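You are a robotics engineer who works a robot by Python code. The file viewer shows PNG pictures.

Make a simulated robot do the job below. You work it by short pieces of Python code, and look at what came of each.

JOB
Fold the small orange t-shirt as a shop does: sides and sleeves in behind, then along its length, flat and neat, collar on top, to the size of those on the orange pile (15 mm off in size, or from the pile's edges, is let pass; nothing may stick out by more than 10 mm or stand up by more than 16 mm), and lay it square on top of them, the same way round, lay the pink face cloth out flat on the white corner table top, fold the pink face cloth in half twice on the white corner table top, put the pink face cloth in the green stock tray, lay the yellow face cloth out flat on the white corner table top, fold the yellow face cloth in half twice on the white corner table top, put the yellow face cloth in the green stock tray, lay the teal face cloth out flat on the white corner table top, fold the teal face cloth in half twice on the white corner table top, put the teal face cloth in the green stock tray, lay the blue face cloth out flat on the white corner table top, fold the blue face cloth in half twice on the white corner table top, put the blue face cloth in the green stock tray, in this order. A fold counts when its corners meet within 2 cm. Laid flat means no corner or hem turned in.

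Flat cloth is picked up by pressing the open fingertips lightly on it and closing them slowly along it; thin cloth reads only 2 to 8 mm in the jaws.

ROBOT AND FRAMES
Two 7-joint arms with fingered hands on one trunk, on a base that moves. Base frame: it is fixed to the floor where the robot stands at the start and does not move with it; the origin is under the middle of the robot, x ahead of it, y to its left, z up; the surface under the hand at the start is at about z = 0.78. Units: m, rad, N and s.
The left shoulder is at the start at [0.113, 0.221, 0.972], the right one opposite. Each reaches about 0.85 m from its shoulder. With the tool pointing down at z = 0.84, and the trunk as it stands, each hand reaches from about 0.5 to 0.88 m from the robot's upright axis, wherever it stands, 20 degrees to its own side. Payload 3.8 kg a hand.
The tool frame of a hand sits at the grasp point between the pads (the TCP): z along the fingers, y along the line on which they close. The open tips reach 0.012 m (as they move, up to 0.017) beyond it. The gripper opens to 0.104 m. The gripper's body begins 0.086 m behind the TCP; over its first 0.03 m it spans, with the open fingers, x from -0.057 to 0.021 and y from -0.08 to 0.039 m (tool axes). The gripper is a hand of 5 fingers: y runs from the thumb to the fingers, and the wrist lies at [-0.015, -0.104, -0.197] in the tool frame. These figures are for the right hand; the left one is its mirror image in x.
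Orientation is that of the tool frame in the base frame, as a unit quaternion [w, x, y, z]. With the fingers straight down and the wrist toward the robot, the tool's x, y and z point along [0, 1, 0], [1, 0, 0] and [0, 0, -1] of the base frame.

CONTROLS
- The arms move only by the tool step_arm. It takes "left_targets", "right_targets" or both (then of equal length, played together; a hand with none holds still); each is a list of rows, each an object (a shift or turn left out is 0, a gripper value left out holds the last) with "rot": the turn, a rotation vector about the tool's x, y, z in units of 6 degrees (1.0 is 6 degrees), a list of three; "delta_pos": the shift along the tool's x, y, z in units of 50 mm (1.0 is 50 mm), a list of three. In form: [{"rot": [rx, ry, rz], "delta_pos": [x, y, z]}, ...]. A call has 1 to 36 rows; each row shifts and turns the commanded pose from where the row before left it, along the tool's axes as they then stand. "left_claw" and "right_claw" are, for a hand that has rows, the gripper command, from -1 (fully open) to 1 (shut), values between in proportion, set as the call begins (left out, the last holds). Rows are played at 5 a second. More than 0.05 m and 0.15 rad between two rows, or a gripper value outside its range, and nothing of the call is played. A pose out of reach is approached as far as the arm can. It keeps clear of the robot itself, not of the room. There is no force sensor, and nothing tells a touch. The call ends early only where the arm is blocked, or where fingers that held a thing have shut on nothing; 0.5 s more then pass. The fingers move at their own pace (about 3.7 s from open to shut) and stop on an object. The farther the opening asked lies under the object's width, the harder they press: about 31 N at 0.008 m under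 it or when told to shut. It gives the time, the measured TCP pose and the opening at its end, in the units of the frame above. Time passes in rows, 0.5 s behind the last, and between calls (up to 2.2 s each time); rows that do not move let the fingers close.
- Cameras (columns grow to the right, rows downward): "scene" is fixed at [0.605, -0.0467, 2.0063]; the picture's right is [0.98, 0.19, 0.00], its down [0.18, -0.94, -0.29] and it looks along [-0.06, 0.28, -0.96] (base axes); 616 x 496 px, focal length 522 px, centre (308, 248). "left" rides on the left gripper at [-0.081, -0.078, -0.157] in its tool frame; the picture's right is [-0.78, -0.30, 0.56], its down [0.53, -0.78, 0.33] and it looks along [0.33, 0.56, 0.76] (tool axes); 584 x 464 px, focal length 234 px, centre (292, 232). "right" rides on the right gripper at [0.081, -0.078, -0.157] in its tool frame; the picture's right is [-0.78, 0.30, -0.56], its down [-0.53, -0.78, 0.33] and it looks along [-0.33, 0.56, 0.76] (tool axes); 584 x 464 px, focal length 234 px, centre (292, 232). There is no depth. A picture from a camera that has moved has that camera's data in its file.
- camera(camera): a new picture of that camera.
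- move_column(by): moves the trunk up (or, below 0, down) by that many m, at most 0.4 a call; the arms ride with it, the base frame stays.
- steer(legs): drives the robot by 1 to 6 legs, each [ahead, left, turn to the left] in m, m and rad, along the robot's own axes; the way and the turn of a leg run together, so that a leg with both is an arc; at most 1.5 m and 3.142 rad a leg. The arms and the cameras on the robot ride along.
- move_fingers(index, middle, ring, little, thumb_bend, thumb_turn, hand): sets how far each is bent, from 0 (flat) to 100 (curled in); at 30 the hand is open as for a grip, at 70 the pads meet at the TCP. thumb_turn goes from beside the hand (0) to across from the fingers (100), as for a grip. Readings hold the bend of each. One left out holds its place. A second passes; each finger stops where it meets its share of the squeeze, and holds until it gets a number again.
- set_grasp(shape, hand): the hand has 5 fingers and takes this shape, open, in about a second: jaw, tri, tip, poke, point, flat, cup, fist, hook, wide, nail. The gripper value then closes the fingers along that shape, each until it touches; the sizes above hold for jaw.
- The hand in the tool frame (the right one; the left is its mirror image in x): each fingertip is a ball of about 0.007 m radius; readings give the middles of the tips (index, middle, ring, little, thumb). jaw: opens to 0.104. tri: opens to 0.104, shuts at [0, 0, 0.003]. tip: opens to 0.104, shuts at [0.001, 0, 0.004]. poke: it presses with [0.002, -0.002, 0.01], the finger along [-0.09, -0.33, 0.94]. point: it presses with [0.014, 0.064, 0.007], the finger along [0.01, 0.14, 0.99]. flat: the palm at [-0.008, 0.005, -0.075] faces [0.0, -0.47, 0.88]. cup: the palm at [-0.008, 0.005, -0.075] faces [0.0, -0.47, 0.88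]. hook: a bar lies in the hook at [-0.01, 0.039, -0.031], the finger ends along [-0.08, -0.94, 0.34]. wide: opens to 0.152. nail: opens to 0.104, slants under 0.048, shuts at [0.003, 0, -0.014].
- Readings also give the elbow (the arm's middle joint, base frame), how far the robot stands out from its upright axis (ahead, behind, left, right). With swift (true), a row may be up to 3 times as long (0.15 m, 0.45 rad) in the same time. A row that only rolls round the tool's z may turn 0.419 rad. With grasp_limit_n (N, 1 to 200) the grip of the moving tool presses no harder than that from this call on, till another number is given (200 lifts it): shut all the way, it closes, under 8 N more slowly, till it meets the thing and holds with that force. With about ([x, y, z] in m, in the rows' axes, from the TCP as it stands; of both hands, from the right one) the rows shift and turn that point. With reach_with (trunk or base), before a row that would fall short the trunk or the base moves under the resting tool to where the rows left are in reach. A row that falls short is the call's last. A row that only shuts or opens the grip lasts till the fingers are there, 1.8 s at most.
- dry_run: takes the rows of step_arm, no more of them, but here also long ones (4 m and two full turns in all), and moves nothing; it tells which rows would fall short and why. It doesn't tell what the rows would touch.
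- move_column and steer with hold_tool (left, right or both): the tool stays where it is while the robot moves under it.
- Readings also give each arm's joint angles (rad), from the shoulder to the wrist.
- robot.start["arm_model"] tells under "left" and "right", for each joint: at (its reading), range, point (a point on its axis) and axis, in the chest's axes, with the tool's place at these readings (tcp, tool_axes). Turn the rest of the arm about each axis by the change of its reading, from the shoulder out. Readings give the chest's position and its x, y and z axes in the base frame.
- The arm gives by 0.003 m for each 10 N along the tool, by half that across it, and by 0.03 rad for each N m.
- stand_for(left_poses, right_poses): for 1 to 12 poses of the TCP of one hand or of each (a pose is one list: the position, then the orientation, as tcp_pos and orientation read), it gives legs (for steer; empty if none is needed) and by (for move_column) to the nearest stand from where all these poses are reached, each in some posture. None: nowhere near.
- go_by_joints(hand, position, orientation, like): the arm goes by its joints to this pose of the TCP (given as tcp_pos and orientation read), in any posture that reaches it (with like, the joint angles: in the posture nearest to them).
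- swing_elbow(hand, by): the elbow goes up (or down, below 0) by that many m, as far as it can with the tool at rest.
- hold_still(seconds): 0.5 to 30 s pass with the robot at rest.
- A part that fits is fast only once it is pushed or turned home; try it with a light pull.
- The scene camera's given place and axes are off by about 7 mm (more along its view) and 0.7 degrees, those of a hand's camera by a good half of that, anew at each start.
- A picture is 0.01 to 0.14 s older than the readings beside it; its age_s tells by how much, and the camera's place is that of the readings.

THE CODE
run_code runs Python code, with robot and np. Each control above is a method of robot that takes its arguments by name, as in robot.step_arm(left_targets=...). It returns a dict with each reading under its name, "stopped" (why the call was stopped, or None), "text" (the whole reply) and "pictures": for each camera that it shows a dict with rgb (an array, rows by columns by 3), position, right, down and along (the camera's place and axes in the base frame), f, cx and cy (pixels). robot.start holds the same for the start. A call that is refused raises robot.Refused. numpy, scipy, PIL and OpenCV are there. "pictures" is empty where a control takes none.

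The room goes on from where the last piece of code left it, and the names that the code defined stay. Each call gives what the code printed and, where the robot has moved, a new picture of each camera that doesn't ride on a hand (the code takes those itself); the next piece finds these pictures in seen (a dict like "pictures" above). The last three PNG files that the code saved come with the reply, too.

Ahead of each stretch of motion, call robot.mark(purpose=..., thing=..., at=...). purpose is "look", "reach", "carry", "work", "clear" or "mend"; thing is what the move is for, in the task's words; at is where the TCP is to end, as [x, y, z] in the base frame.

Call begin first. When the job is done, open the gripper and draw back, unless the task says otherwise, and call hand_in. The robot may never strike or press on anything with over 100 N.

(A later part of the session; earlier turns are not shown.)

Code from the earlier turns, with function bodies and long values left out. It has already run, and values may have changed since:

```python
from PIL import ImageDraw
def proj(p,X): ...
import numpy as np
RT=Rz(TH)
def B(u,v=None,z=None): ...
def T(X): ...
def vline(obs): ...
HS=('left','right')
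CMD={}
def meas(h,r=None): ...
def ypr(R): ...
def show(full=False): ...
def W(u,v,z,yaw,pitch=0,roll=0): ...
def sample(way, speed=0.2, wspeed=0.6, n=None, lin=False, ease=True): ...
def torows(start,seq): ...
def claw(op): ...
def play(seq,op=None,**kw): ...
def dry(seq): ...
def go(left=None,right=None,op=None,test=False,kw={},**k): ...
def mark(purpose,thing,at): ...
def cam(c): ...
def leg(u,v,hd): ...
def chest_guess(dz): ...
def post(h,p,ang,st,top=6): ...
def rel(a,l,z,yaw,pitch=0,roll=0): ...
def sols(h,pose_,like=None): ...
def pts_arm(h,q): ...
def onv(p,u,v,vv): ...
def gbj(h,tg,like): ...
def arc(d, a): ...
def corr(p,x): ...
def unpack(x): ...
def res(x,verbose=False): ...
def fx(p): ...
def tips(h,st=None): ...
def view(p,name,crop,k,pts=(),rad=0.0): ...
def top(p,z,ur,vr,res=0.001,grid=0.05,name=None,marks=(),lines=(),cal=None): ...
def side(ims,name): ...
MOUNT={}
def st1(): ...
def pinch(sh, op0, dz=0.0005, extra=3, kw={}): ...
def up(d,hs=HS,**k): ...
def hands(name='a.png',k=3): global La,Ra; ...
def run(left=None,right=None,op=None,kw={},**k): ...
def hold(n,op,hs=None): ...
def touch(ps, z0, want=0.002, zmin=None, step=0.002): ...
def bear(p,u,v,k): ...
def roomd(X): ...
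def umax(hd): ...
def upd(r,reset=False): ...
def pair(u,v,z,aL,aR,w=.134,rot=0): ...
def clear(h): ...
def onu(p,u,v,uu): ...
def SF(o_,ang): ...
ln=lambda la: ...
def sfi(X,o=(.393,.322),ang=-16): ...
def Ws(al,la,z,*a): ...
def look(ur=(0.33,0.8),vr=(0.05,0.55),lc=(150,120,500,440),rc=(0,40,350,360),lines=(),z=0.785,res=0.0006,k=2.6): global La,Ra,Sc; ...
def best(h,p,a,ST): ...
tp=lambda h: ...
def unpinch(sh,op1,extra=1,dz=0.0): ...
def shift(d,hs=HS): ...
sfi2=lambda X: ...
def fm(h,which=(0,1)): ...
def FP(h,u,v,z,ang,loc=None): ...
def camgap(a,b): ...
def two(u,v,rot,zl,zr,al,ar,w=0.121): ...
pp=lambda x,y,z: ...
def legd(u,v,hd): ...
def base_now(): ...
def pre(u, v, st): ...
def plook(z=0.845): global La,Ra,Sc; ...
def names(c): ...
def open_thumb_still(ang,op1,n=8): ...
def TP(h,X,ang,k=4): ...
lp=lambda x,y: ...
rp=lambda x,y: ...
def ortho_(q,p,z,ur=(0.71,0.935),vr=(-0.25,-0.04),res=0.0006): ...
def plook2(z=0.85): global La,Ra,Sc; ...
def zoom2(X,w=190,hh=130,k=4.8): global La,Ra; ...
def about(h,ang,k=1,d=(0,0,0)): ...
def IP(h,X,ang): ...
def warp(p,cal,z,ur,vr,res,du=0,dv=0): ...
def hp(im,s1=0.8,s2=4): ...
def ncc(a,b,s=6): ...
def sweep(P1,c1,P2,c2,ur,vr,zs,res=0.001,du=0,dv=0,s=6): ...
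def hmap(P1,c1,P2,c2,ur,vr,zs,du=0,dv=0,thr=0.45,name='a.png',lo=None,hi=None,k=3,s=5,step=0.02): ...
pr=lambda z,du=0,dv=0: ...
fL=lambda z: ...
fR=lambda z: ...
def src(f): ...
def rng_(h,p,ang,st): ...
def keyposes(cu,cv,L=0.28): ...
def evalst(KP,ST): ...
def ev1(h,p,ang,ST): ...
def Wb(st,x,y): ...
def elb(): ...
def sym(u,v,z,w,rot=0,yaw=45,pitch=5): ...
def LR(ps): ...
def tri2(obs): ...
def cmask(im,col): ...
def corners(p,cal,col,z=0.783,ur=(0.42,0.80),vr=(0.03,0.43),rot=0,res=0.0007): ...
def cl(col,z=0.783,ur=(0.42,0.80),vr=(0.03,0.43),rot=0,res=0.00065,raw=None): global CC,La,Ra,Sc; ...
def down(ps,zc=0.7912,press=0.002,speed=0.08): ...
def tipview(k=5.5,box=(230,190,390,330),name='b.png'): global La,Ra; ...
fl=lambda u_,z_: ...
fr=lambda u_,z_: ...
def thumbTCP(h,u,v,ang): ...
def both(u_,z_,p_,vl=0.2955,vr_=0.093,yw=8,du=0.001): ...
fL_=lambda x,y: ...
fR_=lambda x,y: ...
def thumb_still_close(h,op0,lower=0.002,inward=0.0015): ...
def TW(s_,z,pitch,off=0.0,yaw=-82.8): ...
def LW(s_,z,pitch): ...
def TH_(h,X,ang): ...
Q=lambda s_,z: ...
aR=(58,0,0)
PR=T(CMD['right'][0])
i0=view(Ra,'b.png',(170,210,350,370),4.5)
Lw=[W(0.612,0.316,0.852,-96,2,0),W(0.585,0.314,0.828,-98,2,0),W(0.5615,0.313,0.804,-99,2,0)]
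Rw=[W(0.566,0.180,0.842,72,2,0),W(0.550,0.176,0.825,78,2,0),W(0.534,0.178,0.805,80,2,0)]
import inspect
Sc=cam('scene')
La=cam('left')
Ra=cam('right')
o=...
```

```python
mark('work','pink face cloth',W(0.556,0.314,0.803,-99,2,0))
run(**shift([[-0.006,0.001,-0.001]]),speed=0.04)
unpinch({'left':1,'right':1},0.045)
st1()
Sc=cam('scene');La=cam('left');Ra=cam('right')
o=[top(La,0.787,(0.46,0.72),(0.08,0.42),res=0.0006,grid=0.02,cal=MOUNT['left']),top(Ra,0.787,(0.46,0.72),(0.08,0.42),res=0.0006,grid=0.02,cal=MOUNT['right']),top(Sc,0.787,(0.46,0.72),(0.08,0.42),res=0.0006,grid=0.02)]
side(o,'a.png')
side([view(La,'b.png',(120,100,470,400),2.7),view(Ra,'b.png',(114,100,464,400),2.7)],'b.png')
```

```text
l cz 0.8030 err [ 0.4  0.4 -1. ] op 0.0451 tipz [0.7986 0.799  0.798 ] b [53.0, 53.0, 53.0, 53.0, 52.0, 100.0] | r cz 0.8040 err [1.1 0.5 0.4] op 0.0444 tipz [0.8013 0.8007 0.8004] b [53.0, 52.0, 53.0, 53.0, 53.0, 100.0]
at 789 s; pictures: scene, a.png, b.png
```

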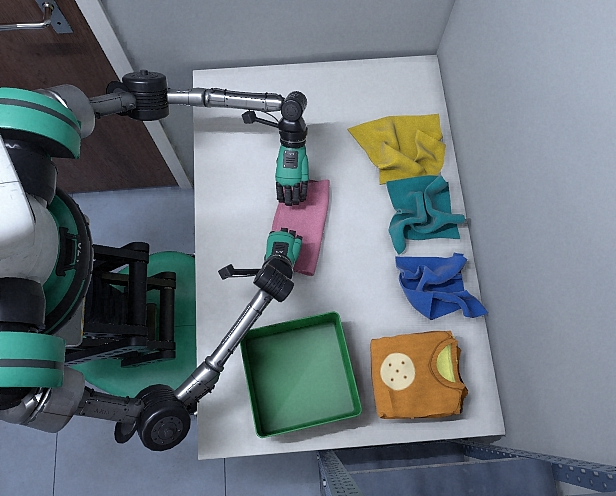

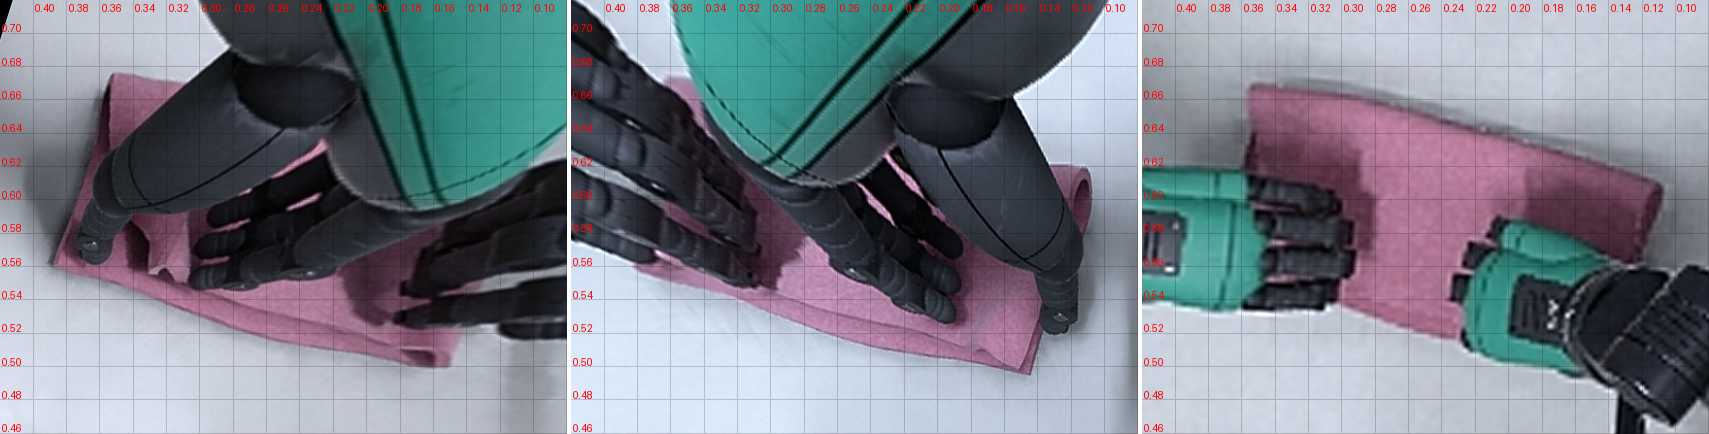

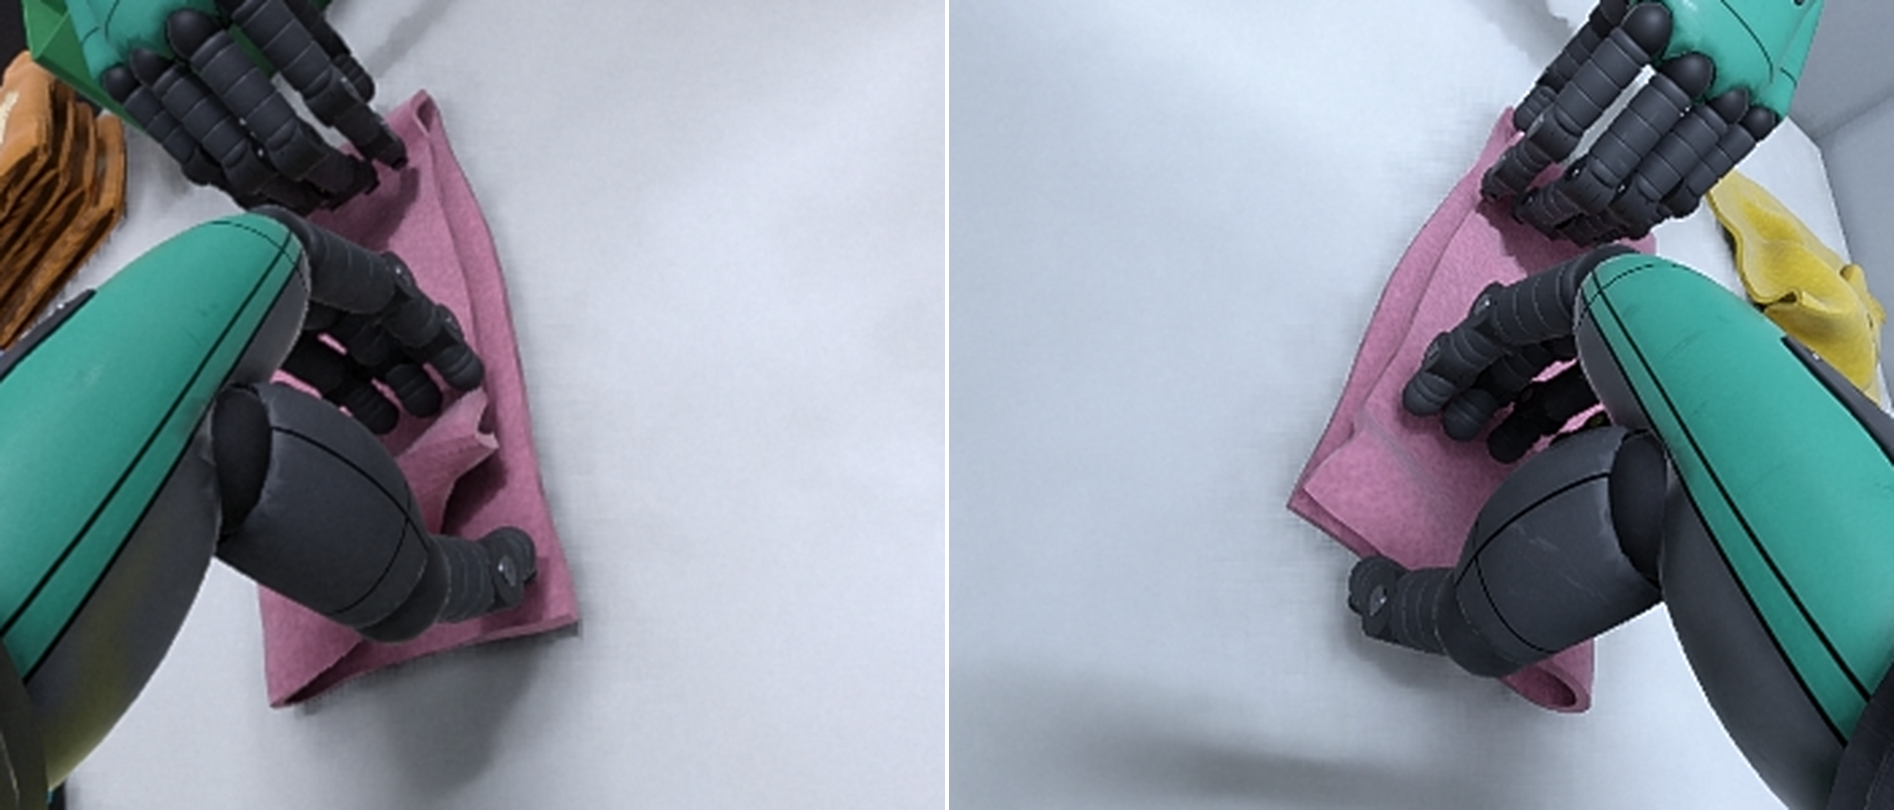

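```python
La=cam('left');view(La,'b.png',(250,215,350,345),9)
```

```text
at 789 s; pictures: b.png
```

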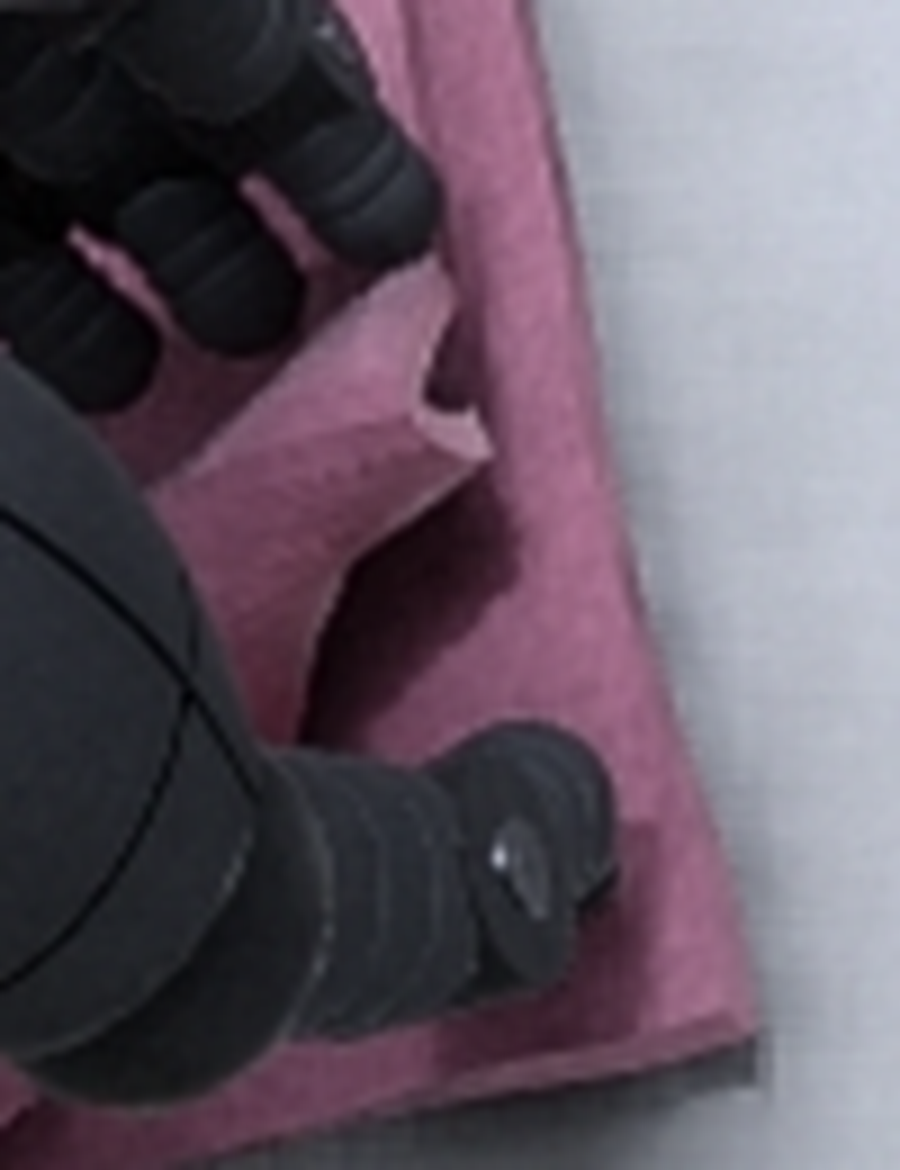

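```python
La0=La
mark('clear','pink face cloth',W(0.558,0.345,0.845,-99,2,0))
run(left=[W(0.5545,0.332,0.82,-99,2,0),W(0.558,0.345,0.845,-99,2,0)],speed=0.08)
Sc=cam('scene');La=cam('left');Ra=cam('right')
o=[top(La,0.787,(0.46,0.72),(0.08,0.42),res=0.0006,grid=0.02,cal=MOUNT['left']),top(Ra,0.787,(0.46,0.72),(0.08,0.42),res=0.0006,grid=0.02,cal=MOUNT['right']),top(Sc,0.787,(0.46,0.72),(0.08,0.42),res=0.0006,grid=0.02)]
side(o,'a.png')
side([view(La,'b.png',(230,200,350,330),7.5),view(Ra,'b.png',(260,125,380,255),7.5)],'b.png')
```

```text
at 790 s; pictures: scene, a.png, b.png
```

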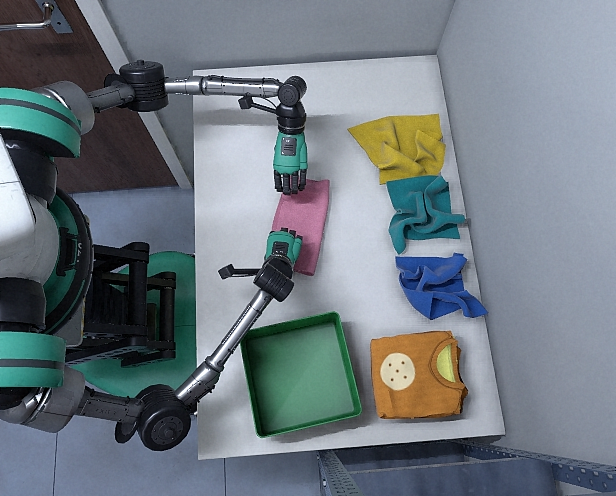

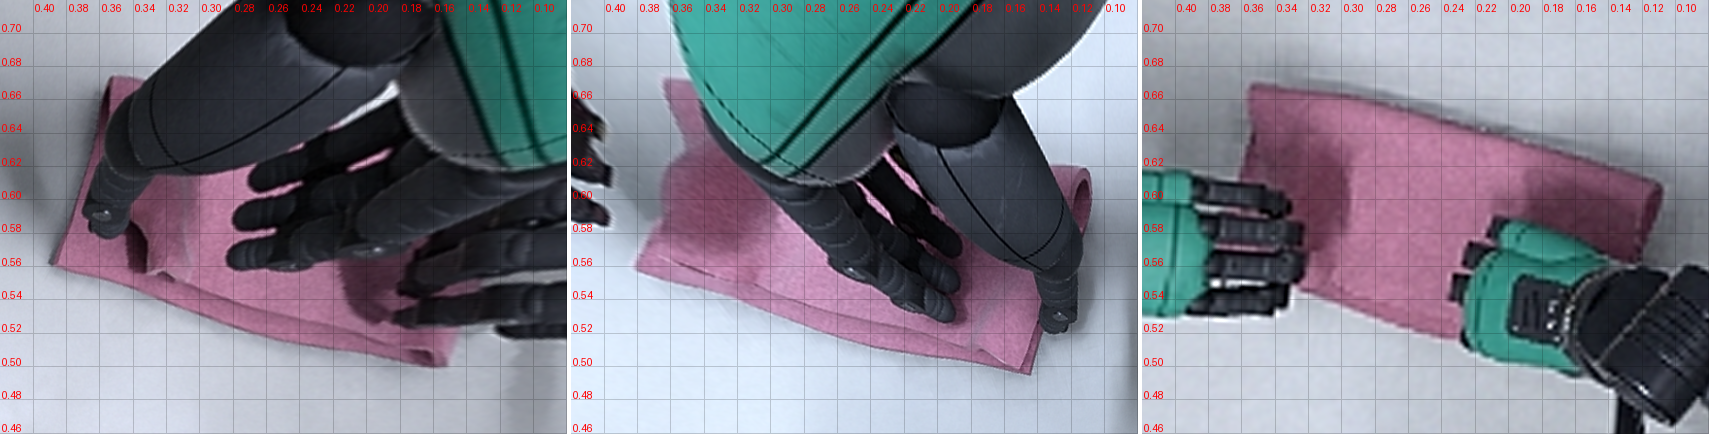

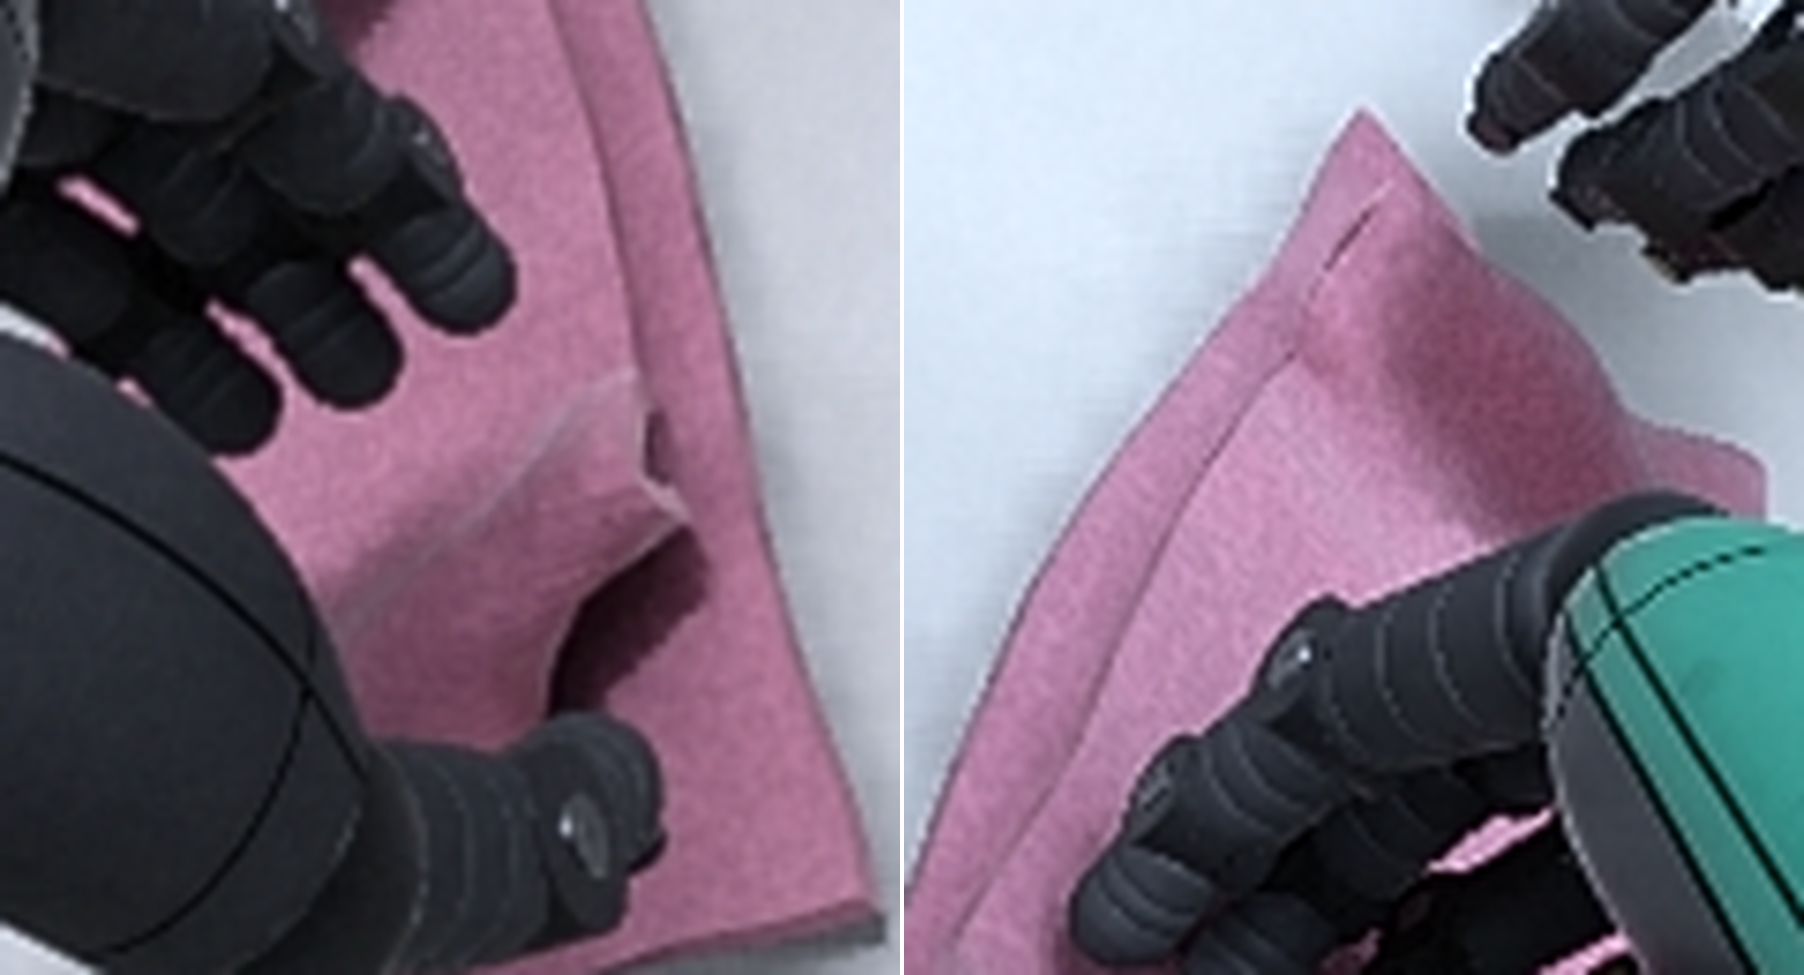

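```python
qL=corr(La,MOUNT['left']);qR=corr(Ra,MOUNT['right'])
def rayp(q,px):
    d=q['along']+q['right']*(px[0]-q['cx'])/q['f']+q['down']*(px[1]-q['cy'])/q['f'];return q['position'],d/np.linalg.norm(d)
im=view(Ra,'b.png',(290,125,380,215),10);D=ImageDraw.Draw(im)
for nm,px in (('c',(688,525)),('k',(580,600)),('e',(550,690)),('crest',(635,375))):
    o,d=rayp(qL,(230+px[0]/7.5,200+px[1]/7.5))
    for z in (0.785,0.795,0.805,0.815):
        X=o+d*(z-o[2])/d[2];u,v=(proj(qR,X)-np.array([290,125]))*10
        D.ellipse([u-3,v-3,u+3,v+3],outline='blue');D.text((u+4,v-4),f'{nm}{int(z*1000)%100}',fill='blue');print(nm,T(X).round(3))
im.save('b.png')
print((tips('left')@RT).round(3))
```

```text
c [0.557 0.331 0.785]
c [0.554 0.337 0.795]
c [0.551 0.342 0.805]
c [0.548 0.348 0.815]
k [0.576 0.33  0.785]
k [0.572 0.335 0.795]
k [0.568 0.341 0.805]
k [0.564 0.346 0.815]
e [0.586 0.338 0.785]
e [0.582 0.343 0.795]
e [0.578 0.348 0.805]
e [0.573 0.353 0.815]
crest [0.551 0.307 0.785]
crest [0.549 0.314 0.795]
crest [0.546 0.32  0.805]
crest [0.543 0.326 0.815]
[[0.547 0.318 0.841]
 [0.565 0.316 0.842]
 [0.58  0.312 0.846]
 [0.595 0.309 0.858]
 [0.563 0.377 0.841]]
at 790 s; pictures: b.png
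```

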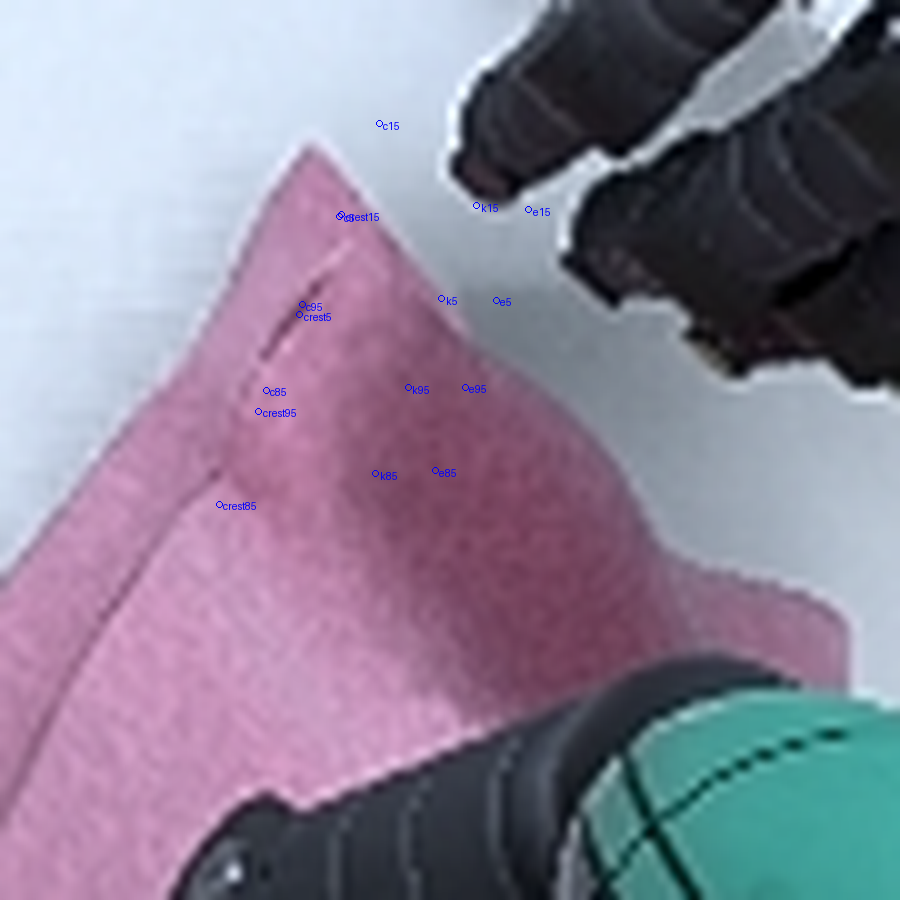

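```python
ERR={h:meas(h)[0]-CMD[h][0] for h in HS}
ang=(-99,8,0)
Rm=W(0,0,0,*ang)[1]
# TCP so that thumb ball (opening .035 -> y=-.025,z=.004) is at target
tb=np.array([0,-0.025,0.0045])
pt=B(np.array([0.572,0.364,0.7915]))-Rm@tb-ERR['left']
print(T(pt))
for pch in (-25,-35,-45):
    print(pch,rng_('left',W(0.565,0.33,0.83,-99,pch,0)[0] if False else (0.565,0.33,0.83),(-99,pch,0),(0.055,0.11,-0.4,0.17)))
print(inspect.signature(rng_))
```

```text
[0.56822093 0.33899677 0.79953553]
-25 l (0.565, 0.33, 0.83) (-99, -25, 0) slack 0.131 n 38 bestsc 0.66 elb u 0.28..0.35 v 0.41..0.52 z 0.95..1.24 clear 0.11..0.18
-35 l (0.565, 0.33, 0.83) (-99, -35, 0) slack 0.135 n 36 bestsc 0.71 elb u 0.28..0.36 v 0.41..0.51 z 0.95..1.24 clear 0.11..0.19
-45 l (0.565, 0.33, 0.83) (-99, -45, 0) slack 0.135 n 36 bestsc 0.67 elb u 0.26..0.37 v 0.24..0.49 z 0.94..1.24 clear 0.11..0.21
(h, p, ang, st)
at 790 s; pictures: none, as the robot has not moved
```

```python
mark('mend','pink face cloth',(pt,Rm))
run(left=[(pt+np.array([0,0,0.018])+B(np.array([0,0.004,0])),Rm),(pt,Rm)],right=[W(0.524,0.152,0.825,80,2,0),W(0.515,0.11,0.86,76,4,0)],speed=0.07,op={'left':0.035})
st1();print((tips('left')@RT).round(3))
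La=cam('left');Ra=cam('right')
side([view(La,'b.png',(240,210,360,340),7.5),view(Ra,'b.png',(250,135,370,265),7.5)],'b.png')
```

```text
l cz 0.7995 err [ 0.2  0.6 -0. ] op 0.0338 tipz [0.7991 0.7987 0.7925] b [57.0, 56.0, 57.0, 56.0, 57.0, 100.0] | r cz 0.8600 err [0.8 0.5 1.4] op 0.0444 tipz [0.8593 0.8588 0.8564] b [53.0, 52.0, 53.0, 53.0, 53.0, 100.0]
[[0.559 0.316 0.799]
 [0.575 0.313 0.799]
 [0.591 0.31  0.803]
 [0.606 0.308 0.815]
 [0.573 0.364 0.792]]
at 792 s; pictures: scene, b.png
```

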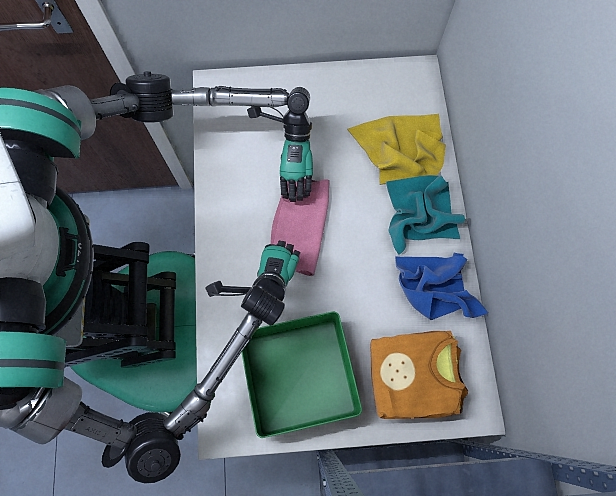

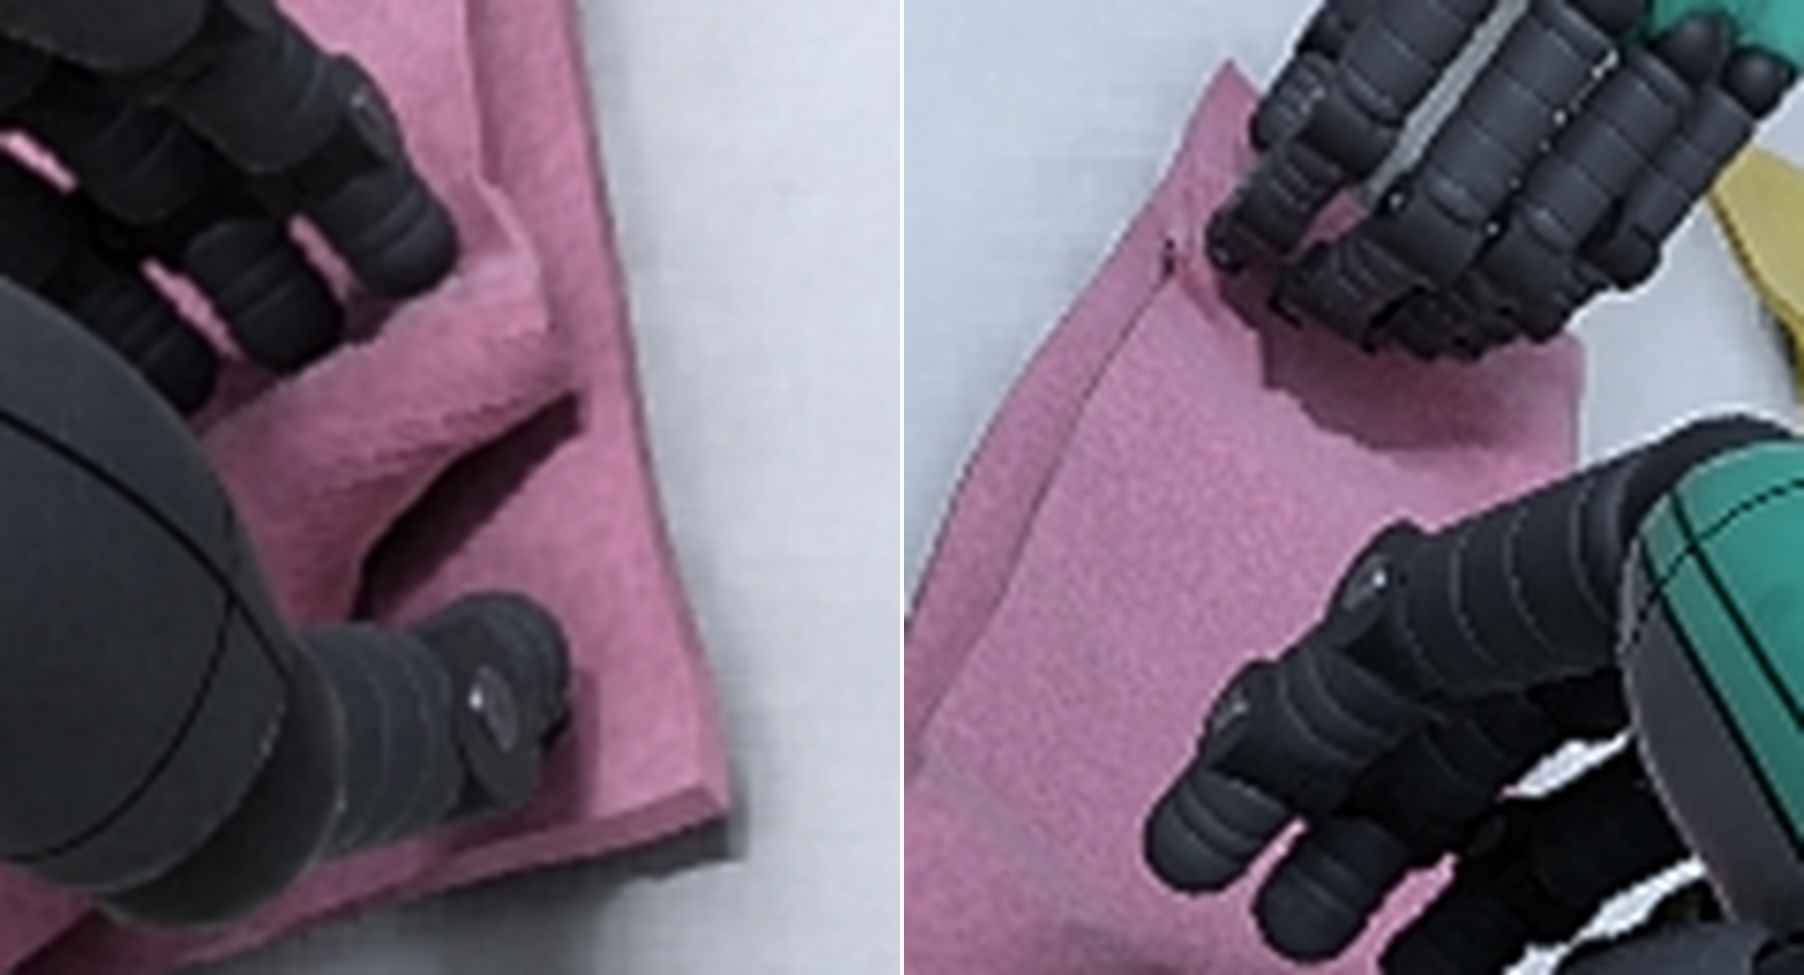

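```python
pinch({'left':0.6},0.035,dz=-0.002,kw=dict(grasp_limit_n=15))
st1();print((tips('left')@RT).round(3))
La=cam('left');i0=view(La,'b.png',(240,210,360,340),5)
p=T(CMD['left'][0])
run(left=[W(p[0]+0.003,p[1],p[2]+0.012,-99,2,0),W(p[0]+0.008,p[1]-0.004,p[2]+0.03,-99,-12,0)],speed=0.06)
st1();print((tips('left')@RT).round(3))
La=cam('left');Ra=cam('right')
side([i0,view(La,'b.png',(240,210,360,340),5),view(Ra,'b.png',(250,115,370,245),5)],'b.png')
```

```text
l cz 0.7975 err [0.2 0.5 0.2] op 0.0 tipz [0.7945 0.7932 0.792 ] b [70.0, 70.0, 72.0, 72.0, 70.0, 100.0] | r cz 0.8600 err [0.9 0.5 1. ] op 0.0444 tipz [0.8588 0.8583 0.8561] b [53.0, 52.0, 53.0, 53.0, 53.0, 100.0]
[[0.563 0.327 0.794]
 [0.578 0.323 0.793]
 [0.594 0.327 0.797]
 [0.61  0.322 0.811]
 [0.57  0.341 0.792]]
l cz 0.8275 err [ 0.4  0.3 -0.8] op 0.0 tipz [0.8217 0.8218 0.8252] b [70.0, 71.0, 72.0, 72.0, 70.0, 100.0] | r cz 0.8600 err [1.  0.2 0.9] op 0.0444 tipz [0.8587 0.8582 0.856 ] b [53.0, 52.0, 53.0, 53.0, 53.0, 100.0]
[[0.573 0.324 0.822]
 [0.586 0.322 0.822]
 [0.602 0.323 0.826]
 [0.617 0.314 0.839]
 [0.578 0.338 0.825]]
at 795 s; pictures: scene, b.png
```

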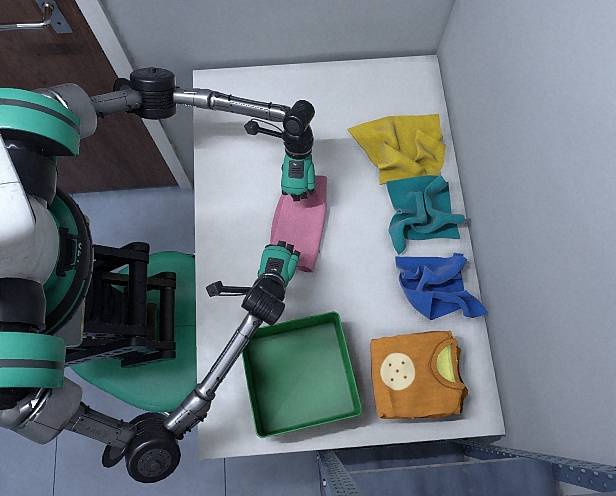

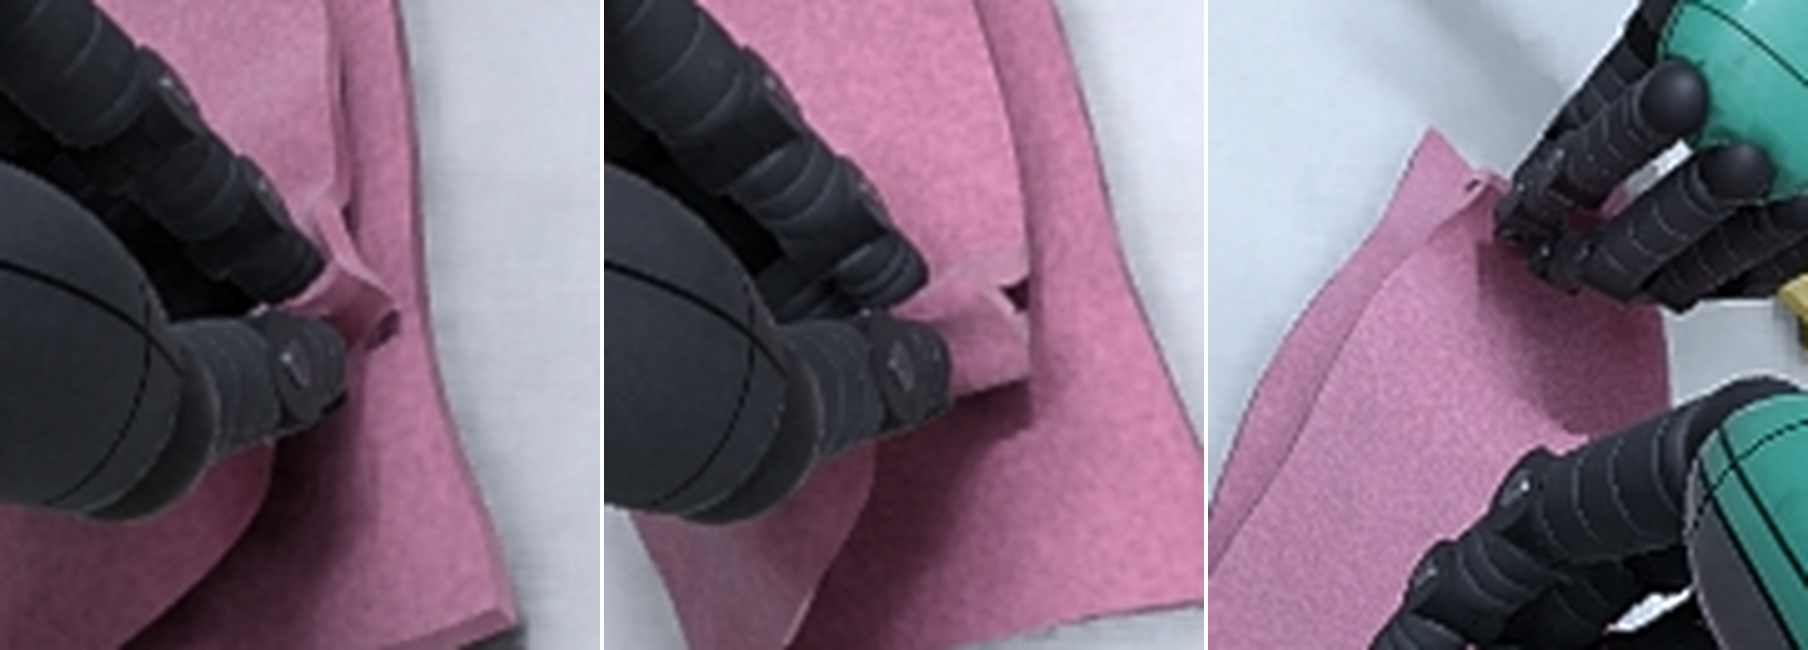

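```python
def ov(ur=(0.46,0.72),vr=(0.08,0.42),z=0.785,res=0.0006,name='a.png'):
    global Sc,La,Ra
    Sc=cam('scene');La=cam('left');Ra=cam('right')
    side([top(La,z,ur,vr,res=res,grid=0.02,cal=MOUNT['left']),top(Ra,z,ur,vr,res=res,grid=0.02,cal=MOUNT['right']),top(Sc,z,ur,vr,res=res,grid=0.02)],name)
def rawv(name='b.png',box=(120,100,470,400),k=2.7):
    side([view(La,name,box,k),view(Ra,name,(584-box[2],box[1],584-box[0],box[3]),k)],name)
ov();rawv()
qL=corr(La,MOUNT['left']);qR=corr(Ra,MOUNT['right'])
o,d=rayp(qL,(240+(1028-604)/5,210+378/5))
for z in (0.79,0.80,0.81,0.82):
    X=o+d*(z-o[2])/d[2];print(T(X).round(3),((proj(qR,X)-np.array([250,115]))*5+np.array([1208,0])).round())
```

```text
[0.575 0.346 0.79 ] [1466.  230.]
[0.571 0.348 0.8  ] [1477.  202.]
[0.568 0.349 0.81 ] [1488.  173.]
[0.564 0.351 0.82 ] [1500.  143.]
at 795 s; pictures: a.png, b.png
```

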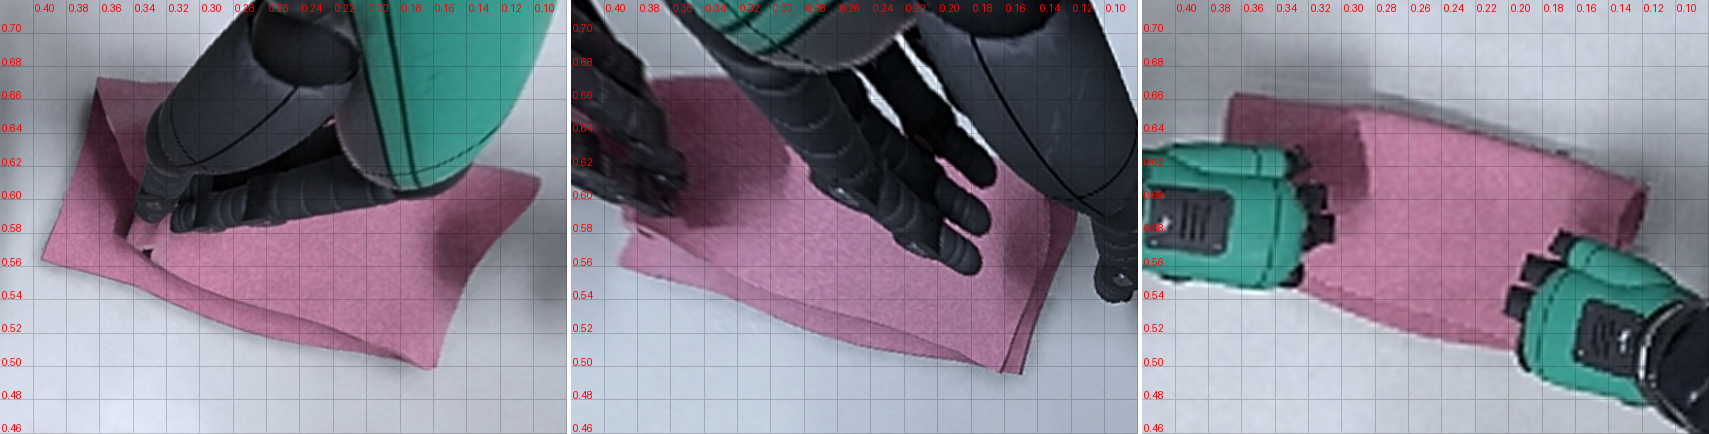

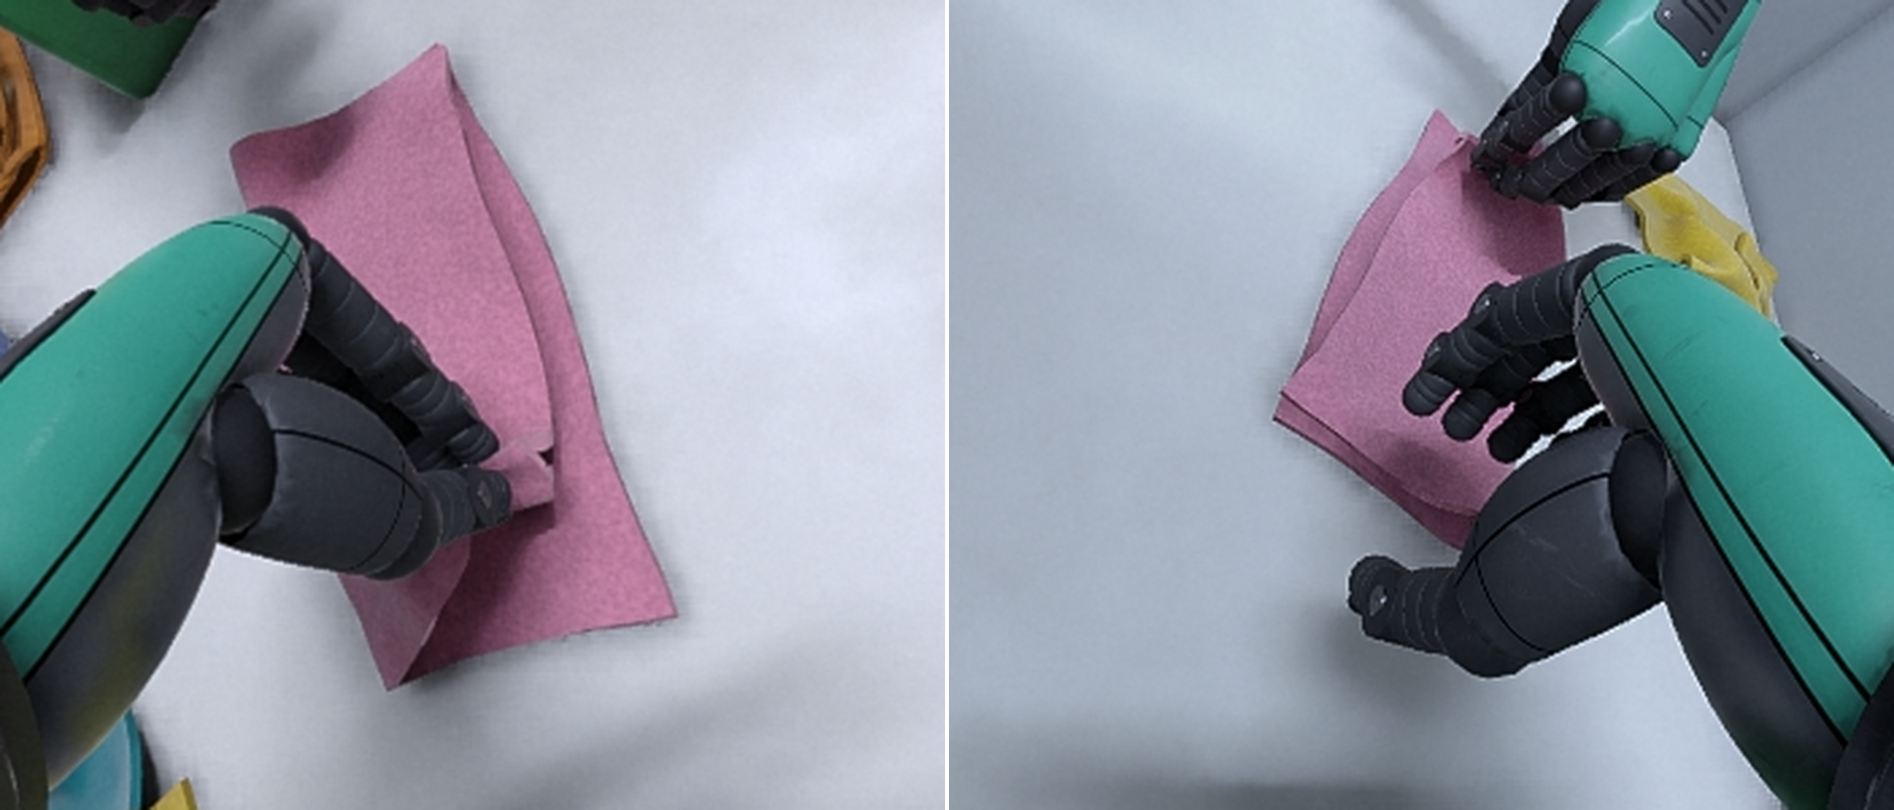

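```python
mark('mend','pink face cloth',W(0.56,0.338,0.806,-99,-35,0))
run(left=[W(0.570,0.331,0.821,-99,-27,0),W(0.561,0.336,0.808,-99,-35,0)],speed=0.05)
st1();print((tips('left')@RT).round(3))
ov();side([view(La,'b.png',(240,210,360,340),7),view(Ra,'b.png',(250,115,370,245),7)],'b.png')
```

```text
l cz 0.8080 err [ 0.6  0.4 -0.3] op 0.0 tipz [0.8023 0.8035 0.8113] b [70.0, 71.0, 72.0, 72.0, 70.0, 100.0] | r cz 0.8600 err [1.1 0.4 0.9] op 0.0444 tipz [0.8587 0.8582 0.856 ] b [53.0, 52.0, 53.0, 53.0, 53.0, 100.0]
[[0.559 0.337 0.802]
 [0.573 0.335 0.803]
 [0.589 0.333 0.808]
 [0.603 0.32  0.817]
 [0.565 0.348 0.811]]
at 797 s; pictures: scene, a.png, b.png
```

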